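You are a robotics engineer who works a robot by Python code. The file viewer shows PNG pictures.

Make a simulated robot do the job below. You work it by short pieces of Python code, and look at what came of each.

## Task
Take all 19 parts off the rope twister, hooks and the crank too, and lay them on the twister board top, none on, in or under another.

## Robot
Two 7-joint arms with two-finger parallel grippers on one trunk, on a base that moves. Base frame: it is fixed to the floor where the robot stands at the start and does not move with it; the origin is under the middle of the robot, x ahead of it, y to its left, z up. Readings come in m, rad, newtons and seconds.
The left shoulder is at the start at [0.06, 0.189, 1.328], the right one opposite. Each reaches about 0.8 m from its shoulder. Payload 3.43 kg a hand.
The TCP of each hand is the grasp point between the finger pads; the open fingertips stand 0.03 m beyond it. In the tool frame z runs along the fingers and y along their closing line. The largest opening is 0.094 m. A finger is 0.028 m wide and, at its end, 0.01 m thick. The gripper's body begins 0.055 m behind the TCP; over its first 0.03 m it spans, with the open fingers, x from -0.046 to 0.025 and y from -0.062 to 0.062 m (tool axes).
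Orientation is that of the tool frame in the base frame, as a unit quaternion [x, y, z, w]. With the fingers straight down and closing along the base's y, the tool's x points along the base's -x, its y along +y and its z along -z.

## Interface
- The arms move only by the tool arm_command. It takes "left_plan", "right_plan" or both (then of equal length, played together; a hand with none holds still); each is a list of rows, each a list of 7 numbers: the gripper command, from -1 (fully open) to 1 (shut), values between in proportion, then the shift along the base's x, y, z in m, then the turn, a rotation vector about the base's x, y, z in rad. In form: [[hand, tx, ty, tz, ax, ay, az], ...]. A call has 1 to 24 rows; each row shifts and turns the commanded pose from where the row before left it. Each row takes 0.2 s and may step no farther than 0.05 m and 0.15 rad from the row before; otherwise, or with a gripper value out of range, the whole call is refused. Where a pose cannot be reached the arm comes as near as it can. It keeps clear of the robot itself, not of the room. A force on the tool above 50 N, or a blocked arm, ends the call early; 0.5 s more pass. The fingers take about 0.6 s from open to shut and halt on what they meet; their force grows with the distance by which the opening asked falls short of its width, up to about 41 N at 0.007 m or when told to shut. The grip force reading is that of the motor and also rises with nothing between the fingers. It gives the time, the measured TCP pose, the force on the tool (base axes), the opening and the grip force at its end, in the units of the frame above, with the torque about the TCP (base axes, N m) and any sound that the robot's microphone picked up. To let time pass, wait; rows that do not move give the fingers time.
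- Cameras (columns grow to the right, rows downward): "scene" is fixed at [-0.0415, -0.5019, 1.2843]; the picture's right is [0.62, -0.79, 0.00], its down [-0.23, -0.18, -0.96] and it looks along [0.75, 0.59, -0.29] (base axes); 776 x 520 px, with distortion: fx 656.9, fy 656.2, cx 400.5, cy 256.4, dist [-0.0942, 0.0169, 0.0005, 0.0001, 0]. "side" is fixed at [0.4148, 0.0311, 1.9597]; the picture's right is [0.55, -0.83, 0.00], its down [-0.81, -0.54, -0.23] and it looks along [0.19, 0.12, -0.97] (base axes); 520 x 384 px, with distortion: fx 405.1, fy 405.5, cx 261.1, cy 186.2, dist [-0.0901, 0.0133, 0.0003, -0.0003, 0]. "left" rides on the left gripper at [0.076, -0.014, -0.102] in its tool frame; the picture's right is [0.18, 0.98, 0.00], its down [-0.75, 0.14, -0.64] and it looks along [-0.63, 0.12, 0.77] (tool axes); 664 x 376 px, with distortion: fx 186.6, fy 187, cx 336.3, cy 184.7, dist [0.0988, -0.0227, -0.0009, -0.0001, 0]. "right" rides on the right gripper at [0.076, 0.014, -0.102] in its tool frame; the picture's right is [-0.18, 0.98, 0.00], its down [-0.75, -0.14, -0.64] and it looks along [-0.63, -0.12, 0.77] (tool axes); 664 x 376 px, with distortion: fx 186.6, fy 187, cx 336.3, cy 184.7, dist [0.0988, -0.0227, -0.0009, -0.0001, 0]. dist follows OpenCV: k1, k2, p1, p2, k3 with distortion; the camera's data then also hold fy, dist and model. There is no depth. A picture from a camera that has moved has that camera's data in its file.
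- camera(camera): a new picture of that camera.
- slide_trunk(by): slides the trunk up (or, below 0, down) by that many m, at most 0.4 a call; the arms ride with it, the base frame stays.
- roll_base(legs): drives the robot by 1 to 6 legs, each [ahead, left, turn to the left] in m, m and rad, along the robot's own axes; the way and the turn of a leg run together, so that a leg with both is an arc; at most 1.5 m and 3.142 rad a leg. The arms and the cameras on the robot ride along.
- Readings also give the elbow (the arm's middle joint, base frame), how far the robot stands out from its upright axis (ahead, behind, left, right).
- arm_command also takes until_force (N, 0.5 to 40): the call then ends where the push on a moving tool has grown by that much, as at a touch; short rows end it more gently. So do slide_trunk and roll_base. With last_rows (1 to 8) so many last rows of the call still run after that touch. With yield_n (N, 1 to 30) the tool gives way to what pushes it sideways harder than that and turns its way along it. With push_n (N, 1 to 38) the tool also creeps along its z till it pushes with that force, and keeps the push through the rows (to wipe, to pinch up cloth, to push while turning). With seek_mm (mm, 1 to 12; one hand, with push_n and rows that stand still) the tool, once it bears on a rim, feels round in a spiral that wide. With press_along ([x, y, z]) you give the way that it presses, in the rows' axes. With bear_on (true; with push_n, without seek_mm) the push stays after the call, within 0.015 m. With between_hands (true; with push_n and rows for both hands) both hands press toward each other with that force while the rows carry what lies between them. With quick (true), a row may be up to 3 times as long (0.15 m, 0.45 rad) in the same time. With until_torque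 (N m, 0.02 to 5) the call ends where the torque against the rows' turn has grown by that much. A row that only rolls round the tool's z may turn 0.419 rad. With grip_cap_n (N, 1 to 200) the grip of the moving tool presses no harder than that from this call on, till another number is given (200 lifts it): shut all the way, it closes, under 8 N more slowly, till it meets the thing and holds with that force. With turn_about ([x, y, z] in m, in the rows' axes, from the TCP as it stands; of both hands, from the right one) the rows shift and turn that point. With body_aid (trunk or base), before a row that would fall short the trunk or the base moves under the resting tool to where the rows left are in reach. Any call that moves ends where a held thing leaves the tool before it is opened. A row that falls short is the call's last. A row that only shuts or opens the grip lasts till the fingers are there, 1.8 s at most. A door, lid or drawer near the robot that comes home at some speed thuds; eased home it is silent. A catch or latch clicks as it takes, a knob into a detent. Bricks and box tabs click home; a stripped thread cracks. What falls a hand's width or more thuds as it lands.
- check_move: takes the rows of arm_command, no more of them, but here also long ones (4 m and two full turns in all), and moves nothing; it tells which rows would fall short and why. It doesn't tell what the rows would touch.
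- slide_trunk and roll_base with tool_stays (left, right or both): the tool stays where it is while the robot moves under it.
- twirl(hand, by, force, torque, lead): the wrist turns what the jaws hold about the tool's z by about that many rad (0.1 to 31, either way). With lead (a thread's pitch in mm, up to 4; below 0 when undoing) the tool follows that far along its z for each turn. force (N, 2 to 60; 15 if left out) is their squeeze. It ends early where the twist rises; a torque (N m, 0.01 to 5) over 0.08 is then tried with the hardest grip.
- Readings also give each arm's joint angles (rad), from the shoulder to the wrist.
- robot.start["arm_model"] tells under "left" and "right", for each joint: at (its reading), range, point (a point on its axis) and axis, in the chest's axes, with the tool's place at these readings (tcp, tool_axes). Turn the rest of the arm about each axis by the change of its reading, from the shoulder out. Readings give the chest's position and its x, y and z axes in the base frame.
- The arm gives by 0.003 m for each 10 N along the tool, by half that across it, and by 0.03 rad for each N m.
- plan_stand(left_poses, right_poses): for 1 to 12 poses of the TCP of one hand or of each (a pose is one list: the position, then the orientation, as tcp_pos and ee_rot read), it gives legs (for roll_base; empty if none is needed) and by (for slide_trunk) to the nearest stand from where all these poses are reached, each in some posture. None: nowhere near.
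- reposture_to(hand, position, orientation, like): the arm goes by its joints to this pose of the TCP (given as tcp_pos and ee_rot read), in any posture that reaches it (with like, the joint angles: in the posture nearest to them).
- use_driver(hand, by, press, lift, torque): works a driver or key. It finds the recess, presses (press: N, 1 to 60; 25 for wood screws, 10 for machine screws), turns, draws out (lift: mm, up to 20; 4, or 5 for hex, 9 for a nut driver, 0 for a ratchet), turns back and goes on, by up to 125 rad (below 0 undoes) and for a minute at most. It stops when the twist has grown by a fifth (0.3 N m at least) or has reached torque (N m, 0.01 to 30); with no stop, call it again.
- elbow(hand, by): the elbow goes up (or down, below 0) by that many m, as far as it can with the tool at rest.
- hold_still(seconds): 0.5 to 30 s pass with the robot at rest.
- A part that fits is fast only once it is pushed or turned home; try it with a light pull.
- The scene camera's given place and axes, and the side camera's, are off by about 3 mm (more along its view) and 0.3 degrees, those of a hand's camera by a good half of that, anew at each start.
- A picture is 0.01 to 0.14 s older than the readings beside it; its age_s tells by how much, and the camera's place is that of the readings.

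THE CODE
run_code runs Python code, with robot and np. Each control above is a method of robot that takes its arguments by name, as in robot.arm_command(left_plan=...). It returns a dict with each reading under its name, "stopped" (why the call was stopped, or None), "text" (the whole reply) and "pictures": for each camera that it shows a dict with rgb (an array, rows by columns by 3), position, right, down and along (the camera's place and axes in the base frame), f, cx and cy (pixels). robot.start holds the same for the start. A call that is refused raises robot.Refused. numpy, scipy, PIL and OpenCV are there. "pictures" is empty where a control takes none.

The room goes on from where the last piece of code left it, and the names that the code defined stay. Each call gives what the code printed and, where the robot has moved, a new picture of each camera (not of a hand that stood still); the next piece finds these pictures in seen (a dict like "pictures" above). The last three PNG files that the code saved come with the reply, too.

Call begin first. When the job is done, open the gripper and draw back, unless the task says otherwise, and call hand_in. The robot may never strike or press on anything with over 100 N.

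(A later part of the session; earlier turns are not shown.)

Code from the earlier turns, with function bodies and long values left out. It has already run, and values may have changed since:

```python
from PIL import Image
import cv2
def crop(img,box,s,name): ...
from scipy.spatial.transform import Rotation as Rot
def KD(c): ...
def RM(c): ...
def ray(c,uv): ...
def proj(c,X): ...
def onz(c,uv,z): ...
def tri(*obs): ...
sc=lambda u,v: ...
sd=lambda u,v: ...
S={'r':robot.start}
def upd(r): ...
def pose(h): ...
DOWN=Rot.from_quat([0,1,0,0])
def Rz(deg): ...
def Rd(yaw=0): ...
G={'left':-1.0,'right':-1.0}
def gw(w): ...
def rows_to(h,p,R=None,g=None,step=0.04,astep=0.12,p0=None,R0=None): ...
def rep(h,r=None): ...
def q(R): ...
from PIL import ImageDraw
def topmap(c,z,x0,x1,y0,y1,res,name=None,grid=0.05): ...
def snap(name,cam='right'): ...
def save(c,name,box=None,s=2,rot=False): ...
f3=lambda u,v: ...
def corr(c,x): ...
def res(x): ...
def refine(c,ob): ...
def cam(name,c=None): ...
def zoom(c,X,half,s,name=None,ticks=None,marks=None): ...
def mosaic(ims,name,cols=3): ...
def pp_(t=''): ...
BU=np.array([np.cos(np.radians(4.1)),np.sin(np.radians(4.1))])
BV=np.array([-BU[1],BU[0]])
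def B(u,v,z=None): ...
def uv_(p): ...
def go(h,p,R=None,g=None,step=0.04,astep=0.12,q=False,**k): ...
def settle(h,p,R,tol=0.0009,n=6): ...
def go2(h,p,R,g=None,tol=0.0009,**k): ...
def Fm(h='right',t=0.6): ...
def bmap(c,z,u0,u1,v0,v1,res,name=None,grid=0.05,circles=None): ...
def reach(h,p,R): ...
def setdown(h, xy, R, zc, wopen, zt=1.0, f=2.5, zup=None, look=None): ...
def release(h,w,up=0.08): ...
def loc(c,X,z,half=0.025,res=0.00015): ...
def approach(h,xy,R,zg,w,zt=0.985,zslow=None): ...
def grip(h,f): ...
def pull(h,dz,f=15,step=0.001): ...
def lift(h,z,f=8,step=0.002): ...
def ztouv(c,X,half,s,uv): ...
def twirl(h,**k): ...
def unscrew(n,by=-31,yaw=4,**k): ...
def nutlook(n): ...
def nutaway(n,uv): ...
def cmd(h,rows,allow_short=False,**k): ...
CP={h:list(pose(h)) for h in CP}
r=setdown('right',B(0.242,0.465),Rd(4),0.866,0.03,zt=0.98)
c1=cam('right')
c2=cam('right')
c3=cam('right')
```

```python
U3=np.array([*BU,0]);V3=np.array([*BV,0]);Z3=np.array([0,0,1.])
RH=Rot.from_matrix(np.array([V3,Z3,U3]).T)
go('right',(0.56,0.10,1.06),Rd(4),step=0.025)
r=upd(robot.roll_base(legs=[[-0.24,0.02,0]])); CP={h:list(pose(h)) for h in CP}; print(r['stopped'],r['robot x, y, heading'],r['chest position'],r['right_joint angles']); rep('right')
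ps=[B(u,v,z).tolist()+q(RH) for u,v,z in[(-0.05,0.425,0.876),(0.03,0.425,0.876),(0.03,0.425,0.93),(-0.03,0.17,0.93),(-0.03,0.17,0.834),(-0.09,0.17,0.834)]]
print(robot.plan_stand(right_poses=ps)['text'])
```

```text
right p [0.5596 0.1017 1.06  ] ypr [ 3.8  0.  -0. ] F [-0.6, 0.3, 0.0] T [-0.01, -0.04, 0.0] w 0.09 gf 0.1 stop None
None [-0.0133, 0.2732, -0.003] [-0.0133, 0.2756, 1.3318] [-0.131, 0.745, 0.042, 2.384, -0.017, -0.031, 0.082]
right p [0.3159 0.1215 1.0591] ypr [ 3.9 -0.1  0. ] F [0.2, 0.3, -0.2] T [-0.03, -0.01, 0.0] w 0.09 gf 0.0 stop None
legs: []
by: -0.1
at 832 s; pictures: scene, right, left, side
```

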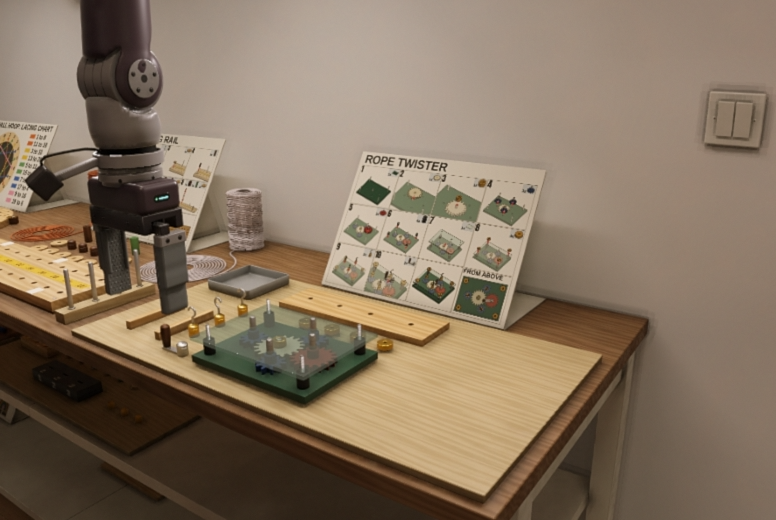

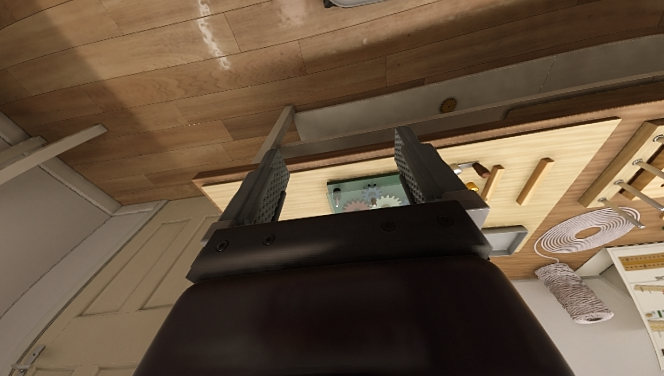

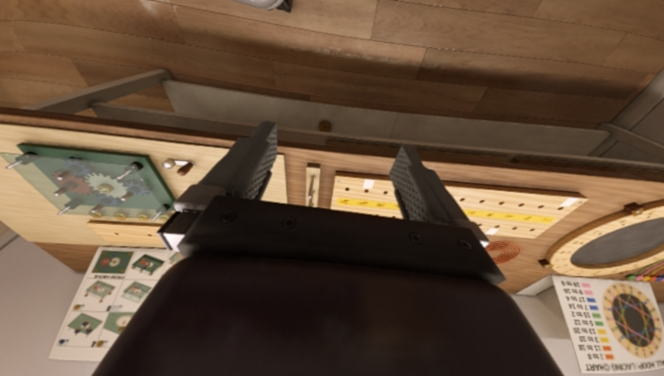

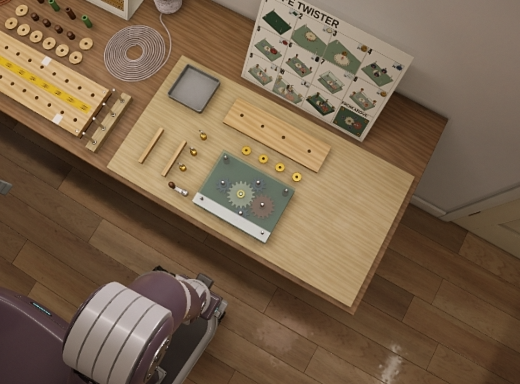

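```python
RP=Rot.from_matrix(np.array([-Z3,V3,U3]).T)
def chk(h,wps):
    rows=[];p0,R0=CP[h]
    for p,R in wps:
        rows.append([G[h],*map(float,np.array(p)-p0),*map(float,(R*R0.inv()).as_rotvec())]);p0=np.array(p);R0=R
    return robot.check_move(**{h+'_plan':rows})['text']
w=[((0.48,0.125,1.17),RP),((0.48,0.15,1.15),RH)]
print(chk('right',w))
for p,R in w:
    go('right',p,R); print(S['r']['right_joint angles'])
r=upd(robot.slide_trunk(by=-0.13)); CP={h:list(pose(h)) for h in CP}; rep('right'); rep('left')
print(chk('right',[(B(-0.07,0.425,1.0),RH),(B(-0.07,0.425,0.876),RH),(B(0.03,0.425,0.876),RH),(B(0.03,0.425,0.93),RH),(B(-0.03,0.17,0.93),RH),(B(-0.03,0.17,0.834),RH),(B(-0.09,0.17,0.834),RH)]))
```

```text
every row is in reach
right p [0.4813 0.123  1.1697] ypr [ 87.6 -85.9  87.8] F [0.9, 0.1, -0.8] T [-0.01, -0.02, 0.0] w 0.09 gf 0.0 stop None
[-0.108, 0.782, 0.461, 2.189, 0.04, -1.857, 0.017]
right p [0.4814 0.1503 1.1511] ypr [ -0.8 -85.7  89.3] F [0.4, 0.1, 0.9] T [0.02, 0.0, -0.03] w 0.09 gf 0.1 stop None
[-0.216, 0.812, 0.534, 2.086, 0.15, -1.857, 1.616]
right p [0.4818 0.1503 1.0214] ypr [  0.8 -85.9  90.8] F [0.8, 0.5, -0.8] T [0.03, 0.03, 0.0] w 0.09 gf 0.0 stop None
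left p [0.2574 0.6804 0.9782] ypr [-0.1  0.  -0.1] F [-0.8, 0.1, 0.1] T [-0.01, 0.0, -0.02] w 0.0939 gf 0.2 stop None
every row is in reach
at 841 s; pictures: scene, right, left, side
```

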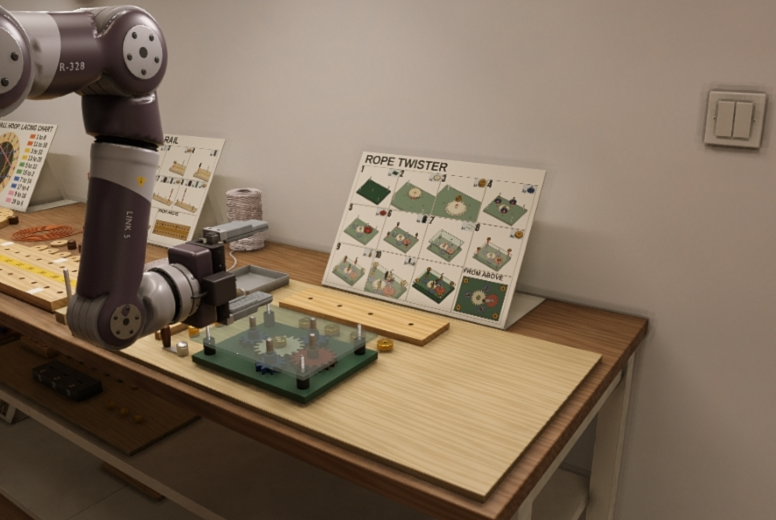

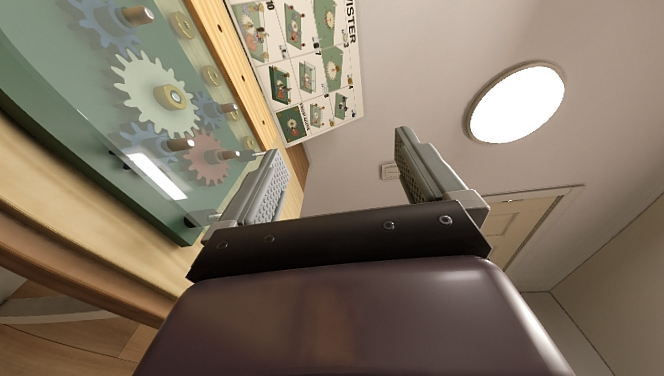

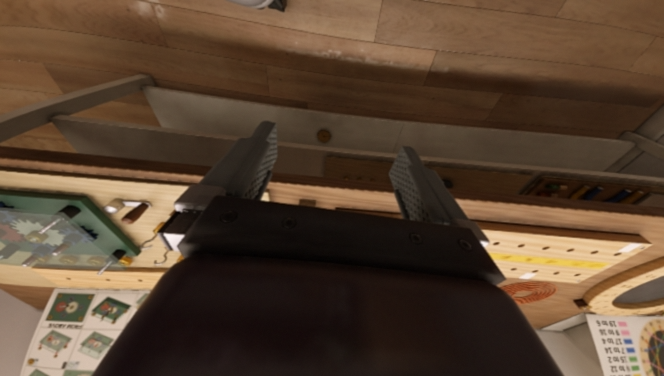

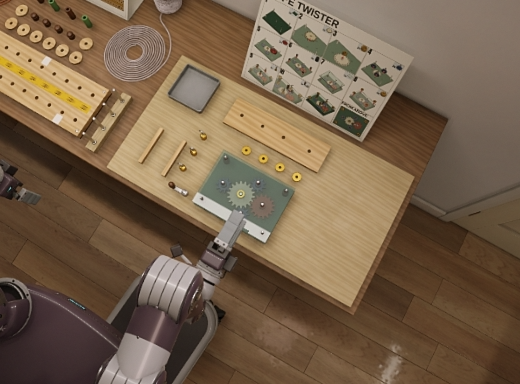

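```python
def rep(h,r=None):
    r=r or S['r']; p,R=pose(h)
    if abs(R.apply([0,0,1])[2])<0.7:
        e=np.degrees((R*RH.inv()).as_rotvec()); s='rotUVZ %s uv %s'%(np.round([e@U3,e@V3,e[2]],2),uv_(p))
    else: s='ypr %s'%np.round((R*DOWN.inv()).as_euler('zyx',degrees=True),1)
    print(h,'p',p,s,'F',r[h+'_ft_force'],'T',r[h+'_wrist_torque'],'w',r[h+'_grip_width'],'gf',r[h+'_grasp_force'],'stop',r.get('stopped'))
go('right',B(-0.05,0.425,1.0),RH,g=gw(0.016),step=0.02)
go2('right',B(-0.045,0.425,0.92),RH,step=0.015)
go2('right',B(-0.035,0.425,0.8755),RH,step=0.005,until_force=4); print(S['r']['right_joint angles'])
c=cam('right')
def sidezoom(c,X,half,s,name,marks=None):
    im=zoom(c,X,half,s,marks=marks).rotate(90); im.save(name)
sidezoom(c,B(0.02,0.425,0.876),90,6,'a.png',marks=[B(0.0335,v,z) for v in(0.40,0.45,0.5) for z in(0.873,0.878)])
zoom(cam('scene'),B(0.02,0.425,0.876),70,6,'b.png')
```

```text
right p [0.4107 0.2091 0.9973] rotUVZ [-0.01 -0.23  0.14] uv [-0.0491  0.4247] F [-0.7, 0.5, -0.9] T [0.0, 0.01, 0.0] w 0.0608 gf 0.1 stop None
right p [0.4147 0.2105 0.9206] rotUVZ [ 0.    0.   -0.09] uv [-0.045   0.4258] F [-0.3, -0.1, 0.1] T [0.01, 0.0, -0.02] w 0.024 gf 0.0 stop None
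right p [0.4245 0.2106 0.8756] rotUVZ [-0.11  0.12 -0.09] uv [-0.0352  0.4252] F [0.6, 0.4, -0.9] T [-0.03, -0.01, 0.01] w 0.0155 gf 0.0 stop None
[-0.571, 1.136, 0.895, 1.485, 0.532, -1.897, 1.756]
at 847 s; pictures: scene, right, side, a.png, b.png
```

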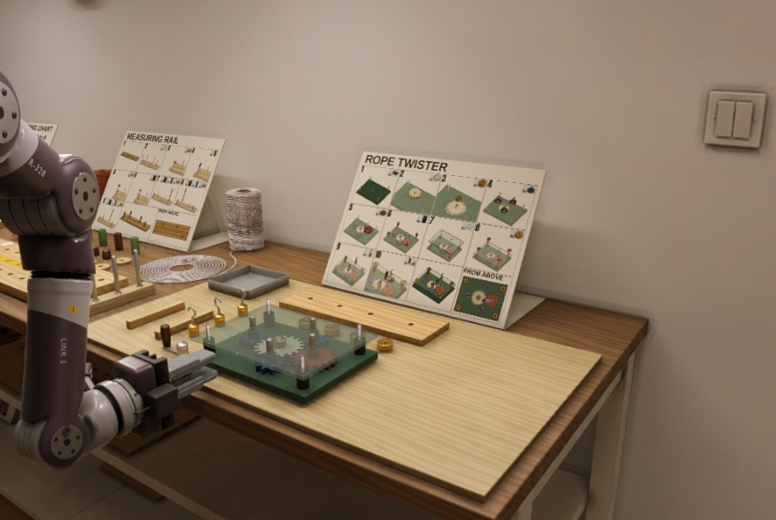

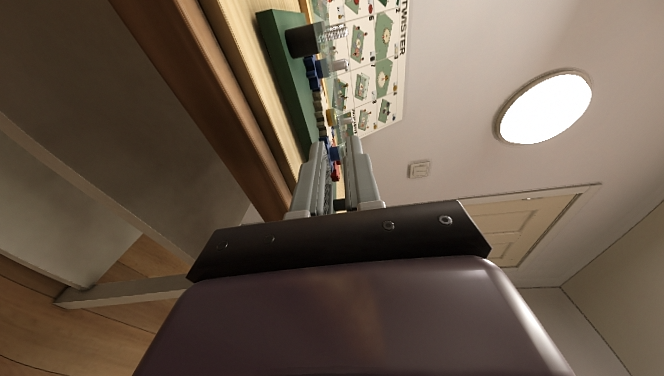

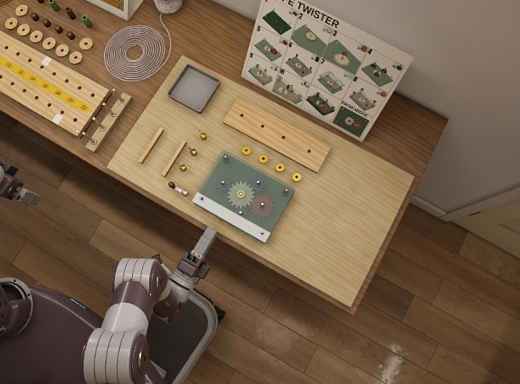

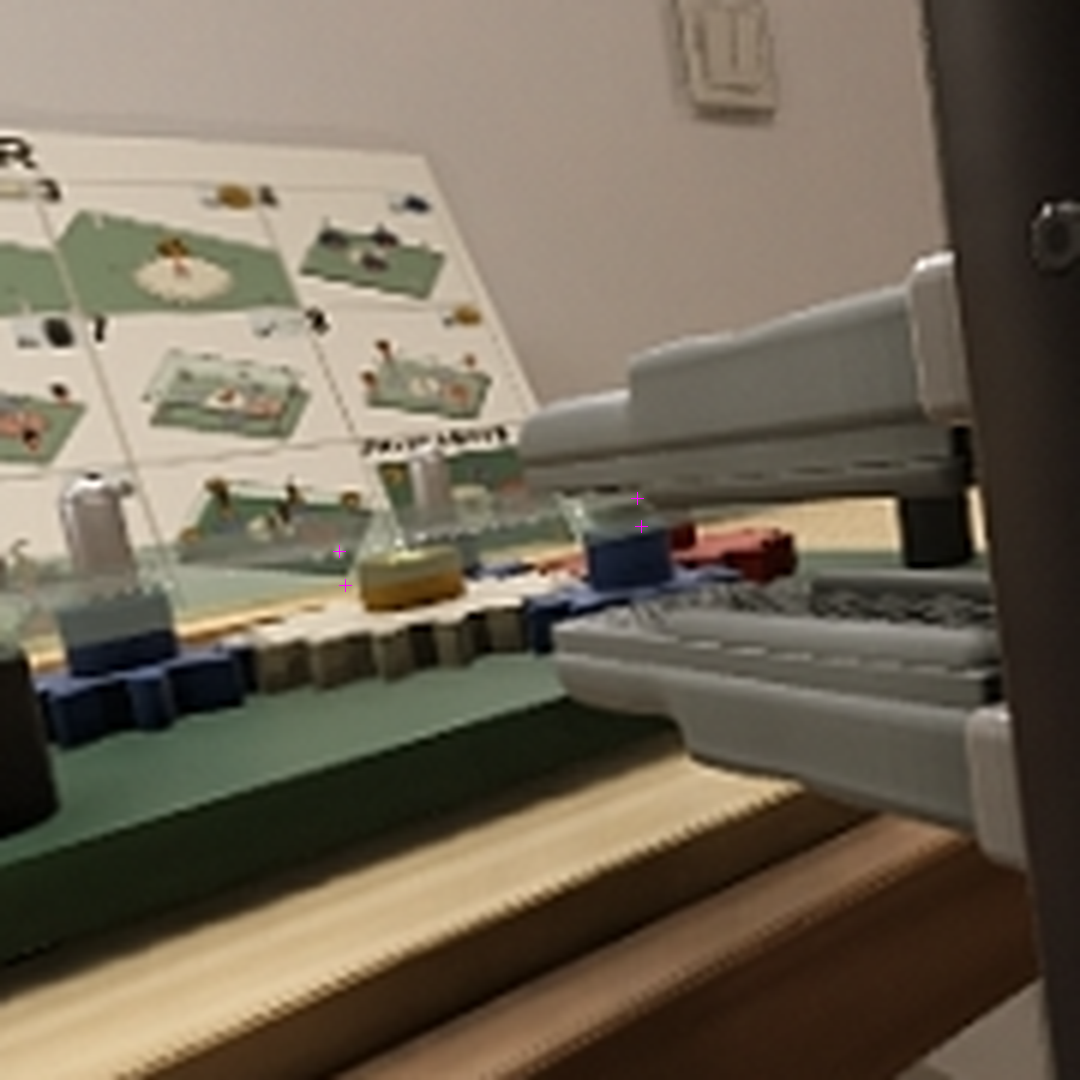

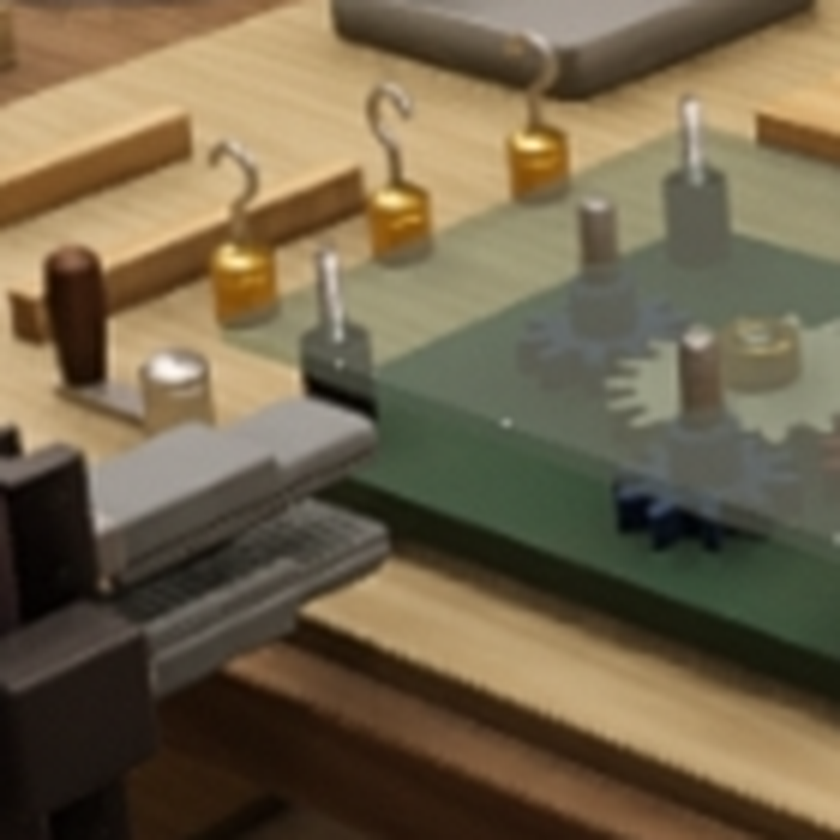

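```python
def planemap(c,O,ax,ay,a0,a1,b0,b1,res,grid=0.005,name=None):
    # columns: a from a0 to a1 along ax ; rows: b from b1 down to b0 along ay
    A,Bb=np.meshgrid(np.arange(a0,a1,res*np.sign(a1-a0)),np.arange(b1,b0,-res))
    Pn=(O+A[...,None]*ax+Bb[...,None]*ay).reshape(-1,3)
    Yc=(Pn-c['position'])@RM(c).T; K,D=KD(c)
    x=Yc[:,0]/Yc[:,2];y=Yc[:,1]/Yc[:,2];r2=x*x+y*y;k=1+D[0]*r2+D[1]*r2*r2
    xd=x*k+2*D[2]*x*y+D[3]*(r2+2*x*x); yd=y*k+D[2]*(r2+2*y*y)+2*D[3]*x*y
    u=K[0,0]*xd+K[0,2];v=K[1,1]*yd+K[1,2];u[(Yc[:,2]<0.01)|(r2>4)]=-10
    I=Image.fromarray(cv2.remap(c['rgb'],u.reshape(A.shape).astype('f4'),v.reshape(A.shape).astype('f4'),cv2.INTER_CUBIC))
    d=ImageDraw.Draw(I,'RGBA')
    for g in np.arange(np.ceil(b0/grid)*grid,b1,grid):
        r=(b1-g)/res; d.line([(0,r),(I.width,r)],fill=(0,255,255,60)); d.text((2,r-5),'%.3f'%g,fill=(255,0,0,255))
    for g in np.arange(np.ceil(min(a0,a1)/0.01)*0.01,max(a0,a1),0.01):
        cc=abs(g-a0)/res; d.line([(cc,0),(cc,12)],fill=(0,255,255,200)); d.text((cc+2,2),'%.2f'%g,fill=(255,0,0,255))
    if name:I.save(name)
    return I
go2('right',B(-0.01,0.425,0.8745),RH,step=0.003,until_force=3)
c=cam('right')
planemap(c,B(0.0335,0,0),V3,Z3,0.53,0.37,0.825,0.905,0.00012,name='a.png')
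planemap(cam('scene'),B(0.0335,0,0),V3,Z3,0.53,0.27,0.825,0.905,0.0002,name='b.png')
```

```text
right p [0.4501 0.2119 0.8746] rotUVZ [-0.05  0.17 -0.15] uv [-0.0096  0.4247] F [0.2, -0.5, -0.5] T [0.03, 0.0, 0.01] w 0.0155 gf 0.0 stop None
at 849 s; pictures: scene, right, side, a.png, b.png
```

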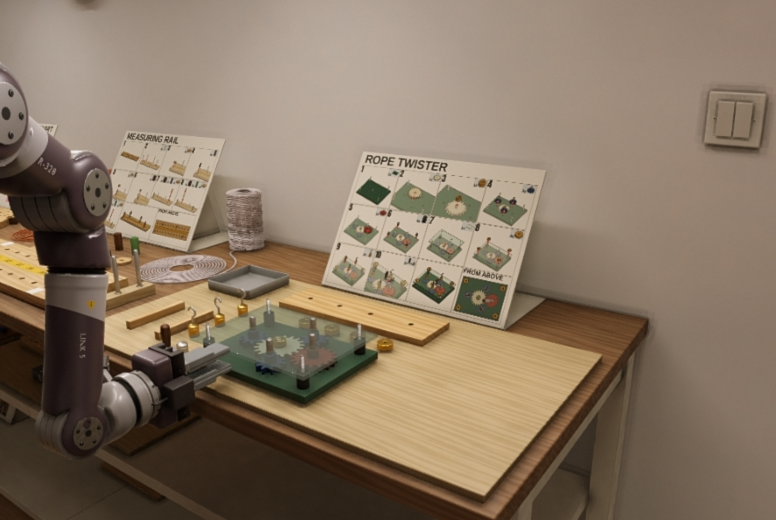

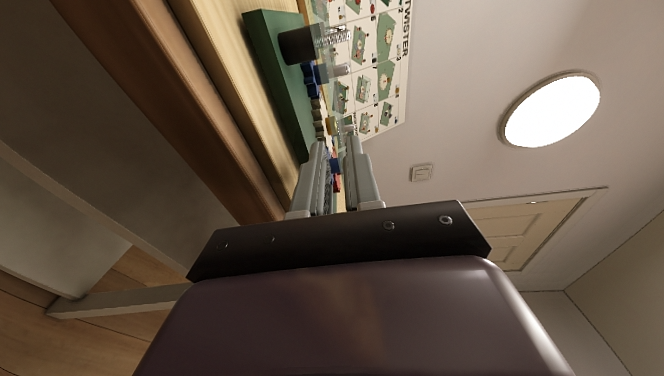

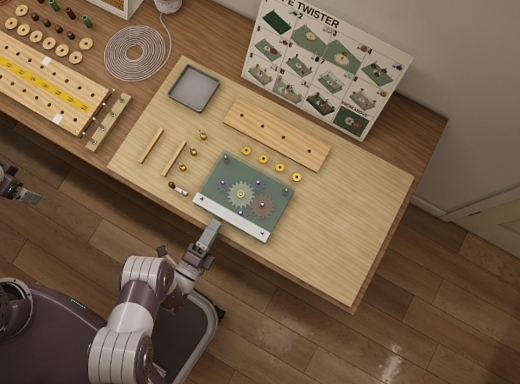

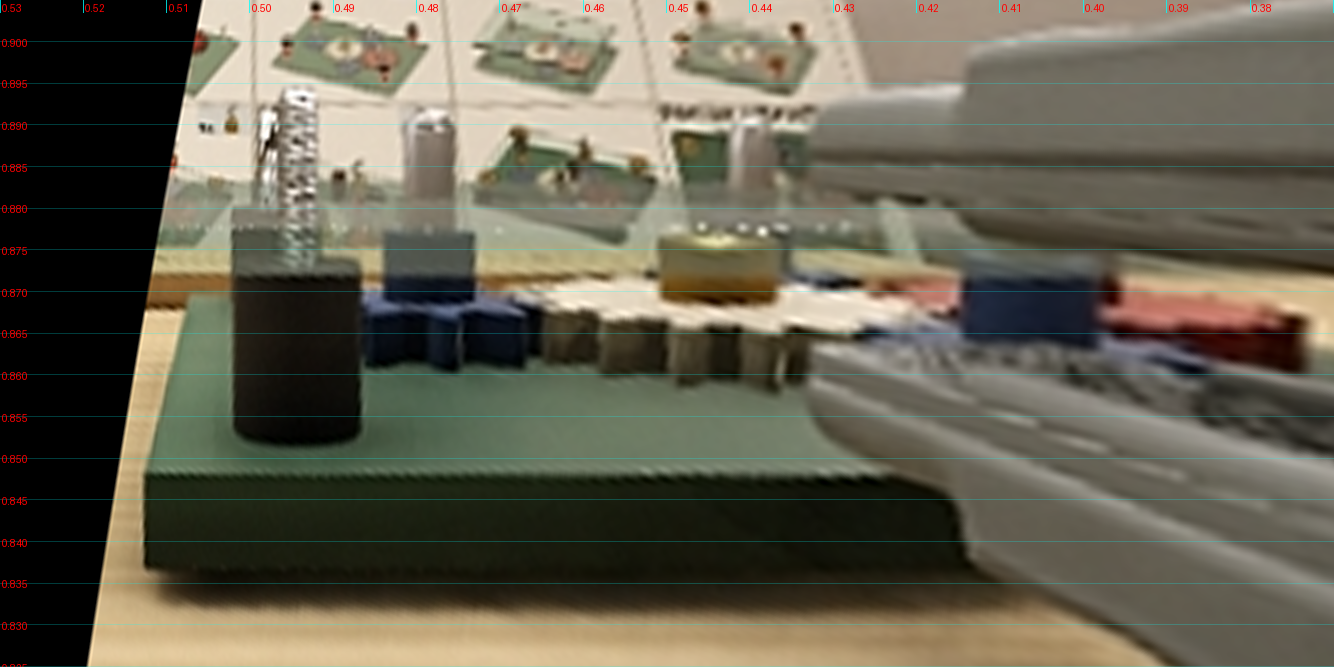

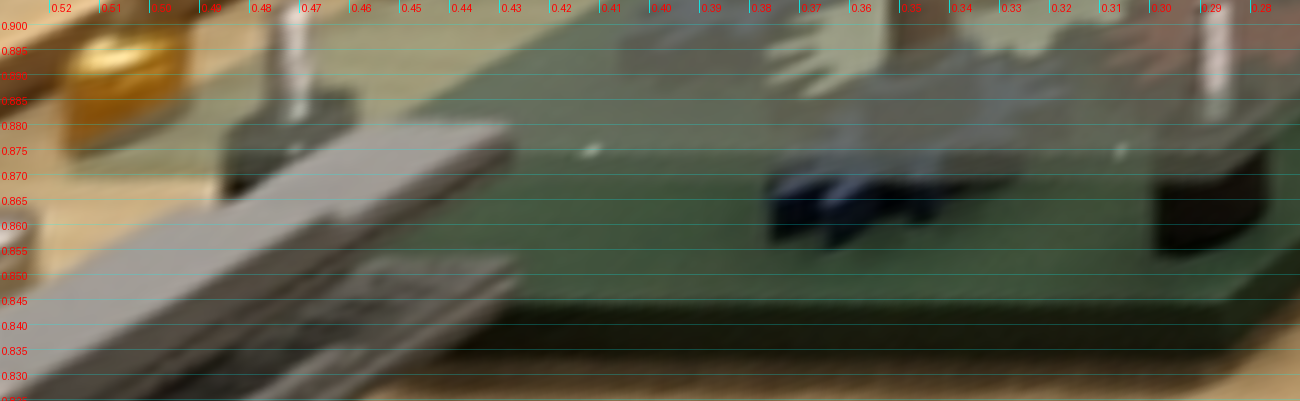

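```python
cmd('right',[[gw(0.0125),0,0,0,0,0,0]]*3); 
go2('right',B(-0.002,0.425,0.8752),RH,step=0.002,until_force=3)
go2('right',B(0.030,0.425,0.8752),RH,step=0.002,until_force=3,tol=0.0007)
c=cam('right')
sidezoom(c,B(0.04,0.425,0.876),90,6,'a.png')
zoom(cam('scene'),B(0.02,0.425,0.876),70,6,'b.png')
```

```text
right p [0.4569 0.2124 0.8748] rotUVZ [-0.06 -0.06 -0.15] uv [-0.0027  0.4247] F [0.1, 0.2, -0.8] T [0.0, 0.03, 0.0] w 0.0127 gf 0.0 stop None
right p [0.4889 0.2151 0.8752] rotUVZ [ 0.    0.   -0.09] uv [0.0294 0.4251] F [-0.3, 0.1, -0.2] T [0.01, -0.02, 0.0] w 0.0127 gf 0.0 stop None
at 857 s; pictures: scene, right, side, a.png, b.png
```

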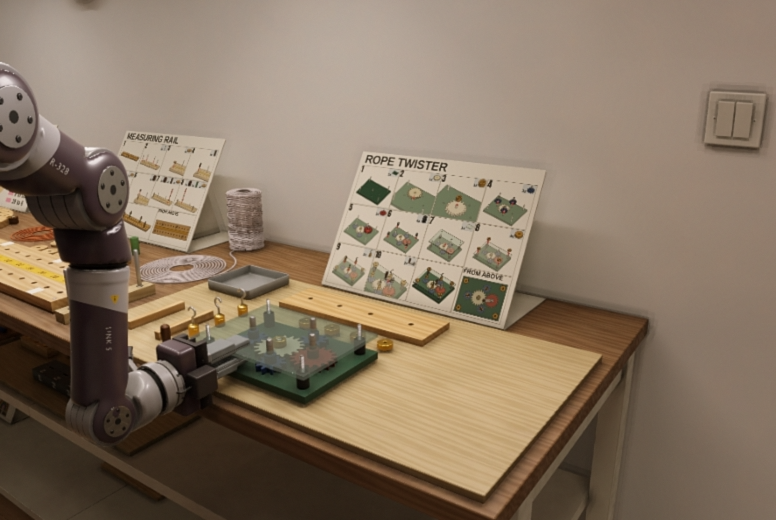

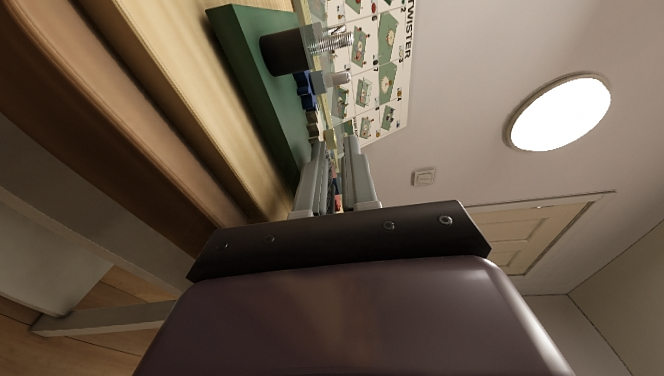

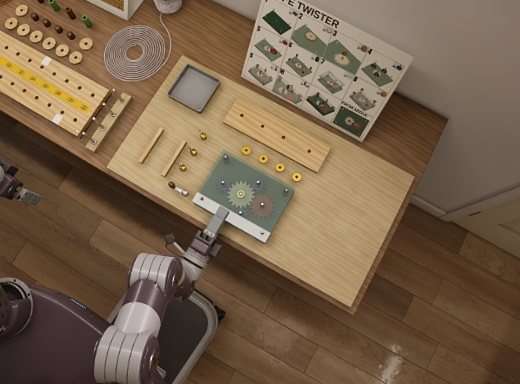

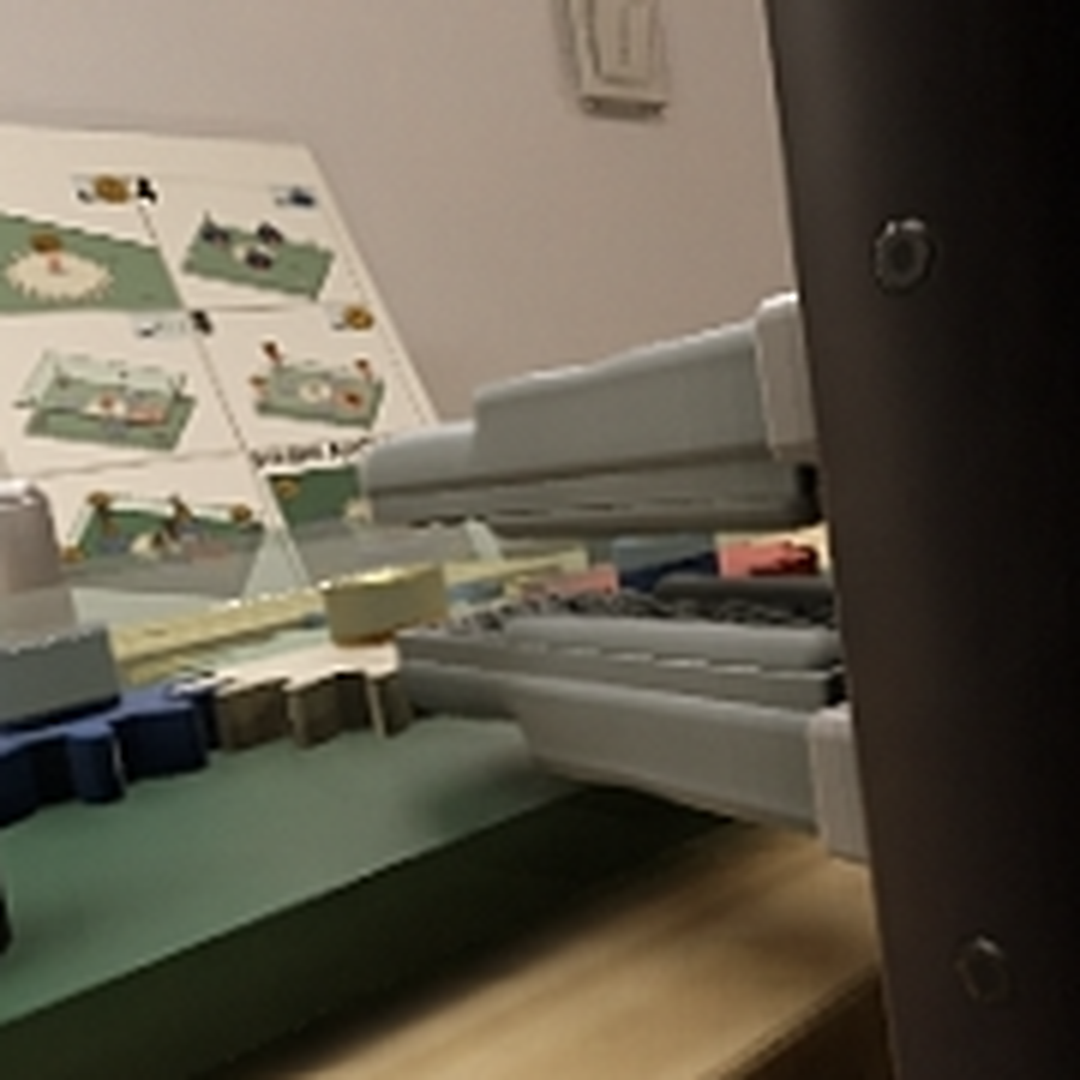

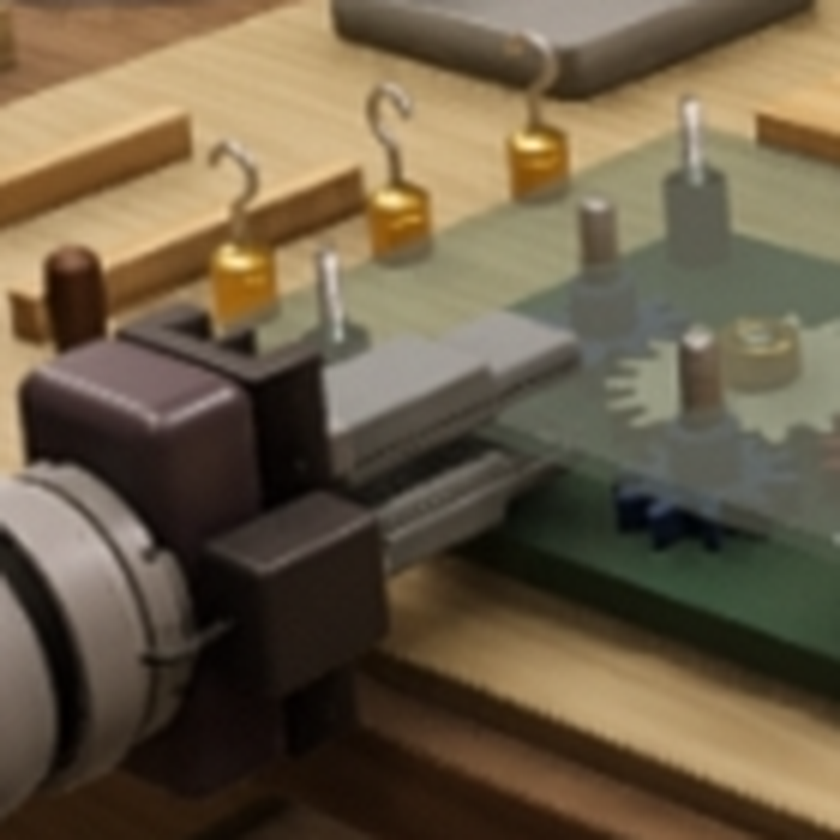

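```python
print(Fm())
cmd('right',[[1,0,0,0,0,0,0]]*4,grip_cap_n=200); rep('right'); print(Fm(),S['r']['right_wrist_torque'])
r=cmd('right',[[1,0,0,0.001,0,0,0]]*6,until_force=9); rep('right'); print(Fm(),S['r']['right_wrist_torque'])
c=cam('right')
sidezoom(c,B(0.04,0.445,0.876),110,5,'a.png')
zoom(cam('scene'),B(0.11,0.40,0.876),110,5,'b.png')
```

```text
[-0.6  0.  -0.4]
right p [0.4892 0.214  0.8752] rotUVZ [ 0.    0.   -0.09] uv [0.0296 0.424 ] F [-0.1, -0.5, -0.1] T [-0.01, -0.02, 0.05] w 0.0052 gf 41.3 stop None
[-1.5 -0.6  0.8] [0.01, 0.0, 0.03]
right p [0.4873 0.2156 0.8812] rotUVZ [ 0.08  0.51 -0.15] uv [0.0278 0.4257] F [-2.2, 0.7, -2.8] T [0.06, 0.22, 0.17] w 0.0055 gf 40.7 stop None
[-2.9  0.8 -1.8] [0.02, 0.21, -0.32]
at 861 s; pictures: scene, right, side, a.png, b.png
```

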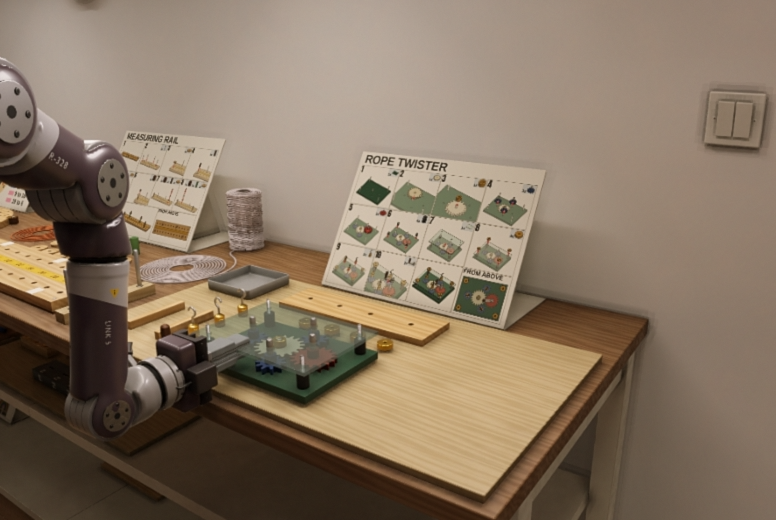

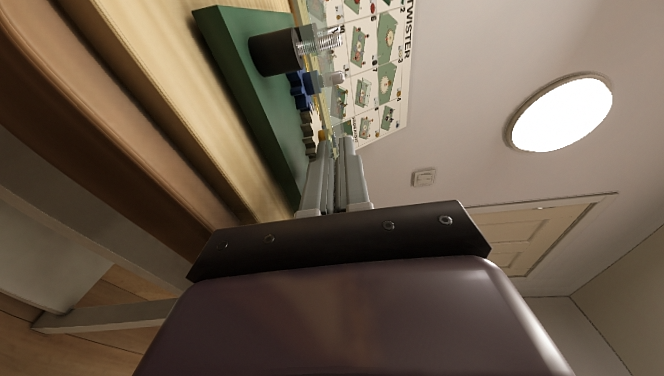

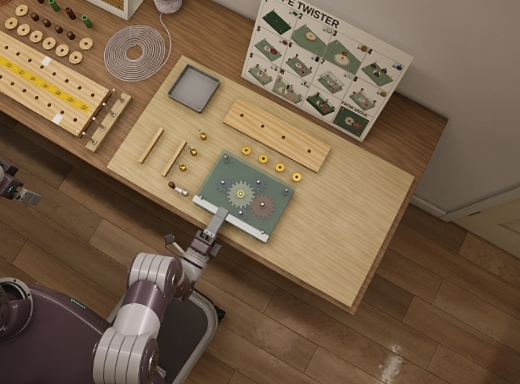

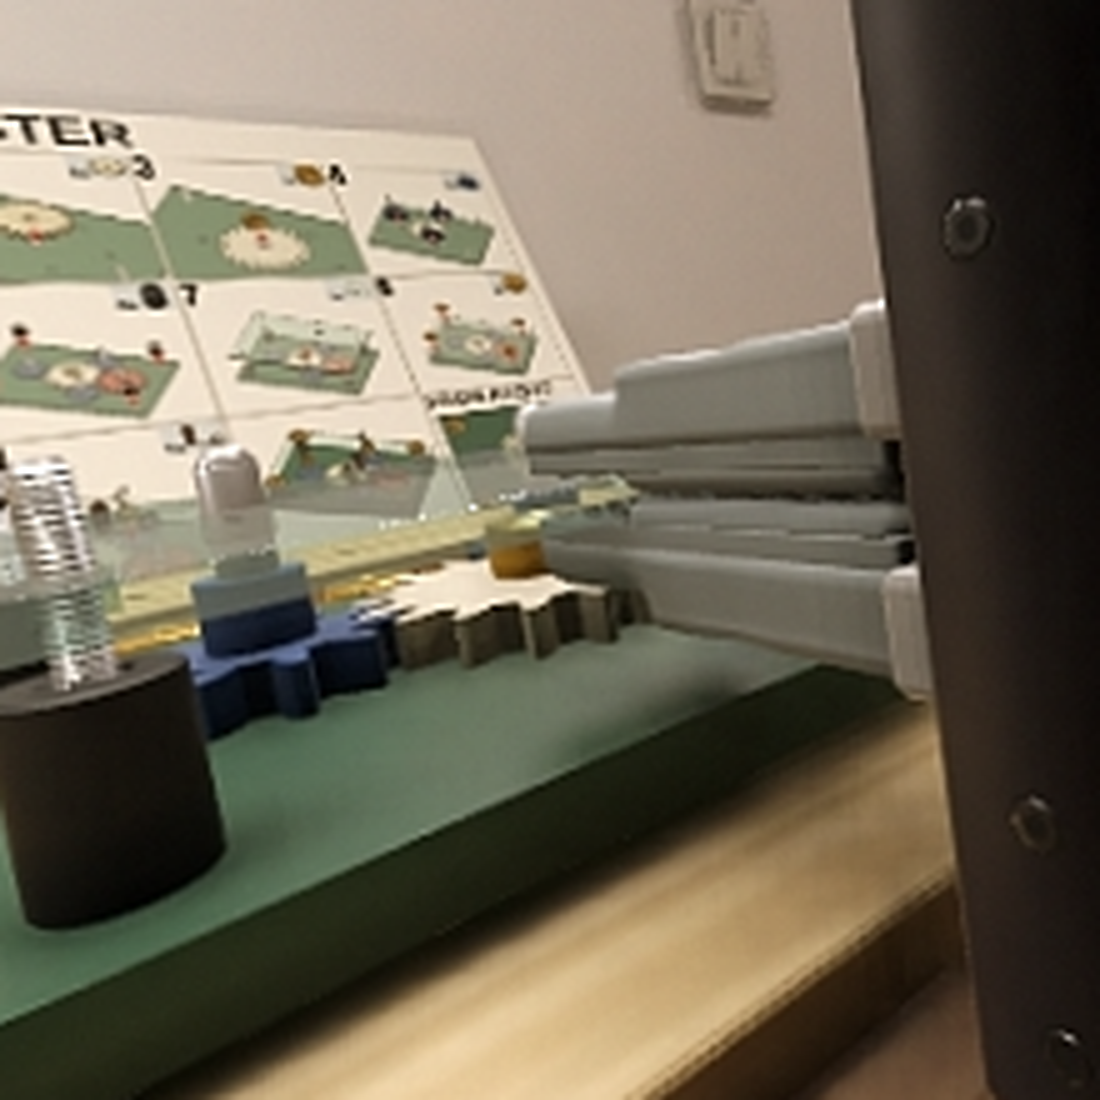

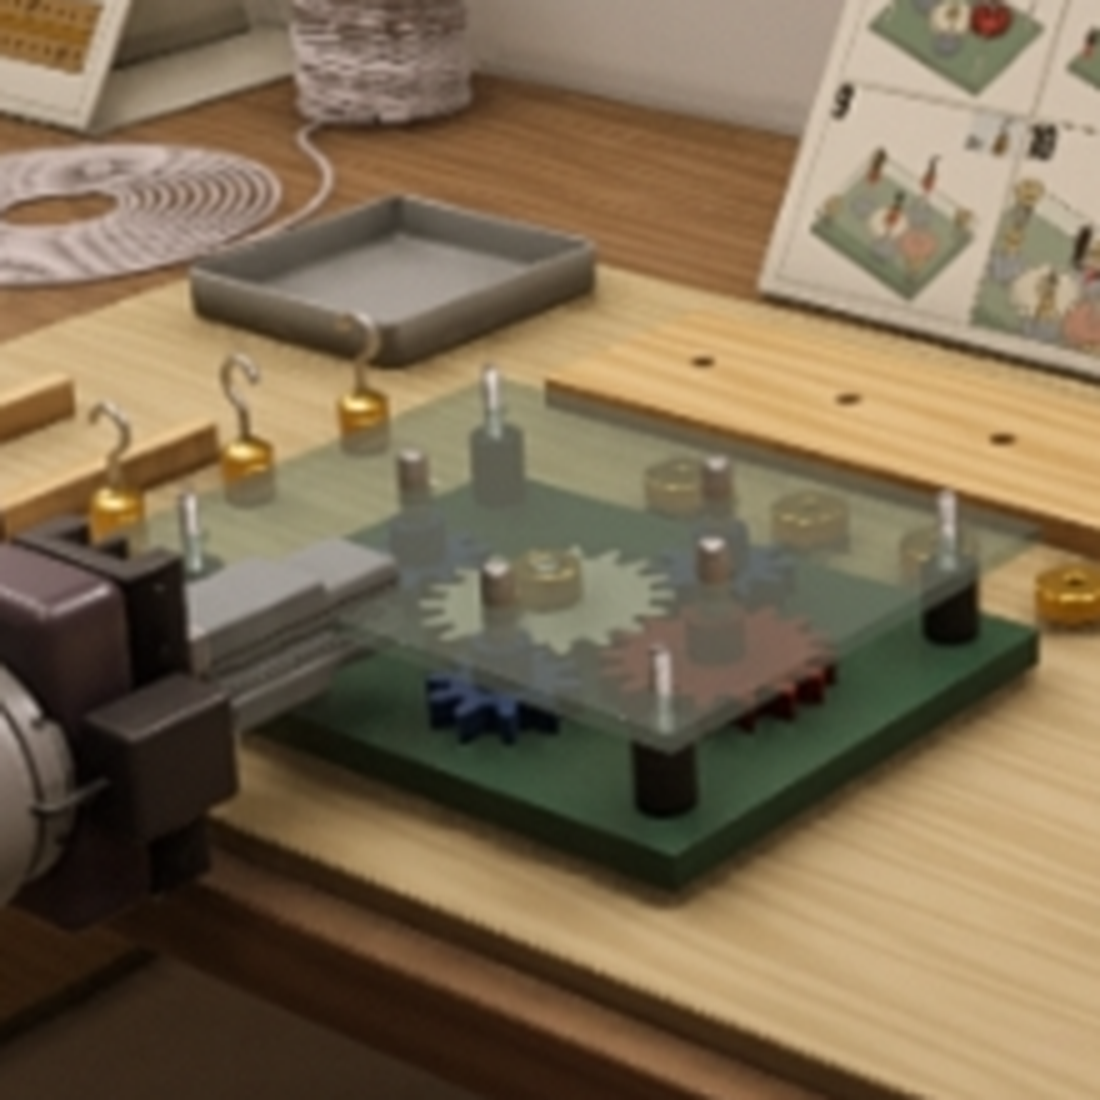

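```python
r=cmd('right',[[1,-0.0001,0,0.001,*(-0.001*V3)]]*6,until_force=8); rep('right')
if not r['stopped']:
    r=cmd('right',[[1,0,0,0.001,0,0,0]]*7,until_force=8); rep('right')
zoom(cam('scene'),B(0.11,0.40,0.876),110,5,'a.png')
if not r['stopped']:
    r=cmd('right',[[1,0,0,0.001,0,0,0]]*10,until_force=8); rep('right')
print(Fm(),S['r']['right_wrist_torque'])
zoom(cam('scene'),B(0.11,0.40,0.876),110,5,'b.png')
```

```text
right p [0.4878 0.2155 0.8857] rotUVZ [-0.04  0.4  -0.15] uv [0.0283 0.4256] F [-1.3, -1.1, -2.6] T [0.06, 0.27, 0.1] w 0.0055 gf 41.4 stop None
right p [0.4873 0.2141 0.8935] rotUVZ [-0.04  0.4  -0.15] uv [0.0277 0.4242] F [-0.9, -0.1, -2.7] T [0.08, 0.25, 0.05] w 0.0055 gf 40.7 stop None
right p [0.4879 0.2154 0.9043] rotUVZ [ 0.28 -0.18 -0.15] uv [0.0284 0.4255] F [0.1, 0.4, -2.8] T [0.03, 0.25, -0.01] w 0.0055 gf 41.0 stop None
[ 0.2 -0.6 -3.3] [0.03, 0.26, 0.01]
at 867 s; pictures: scene, right, side, a.png, b.png
```

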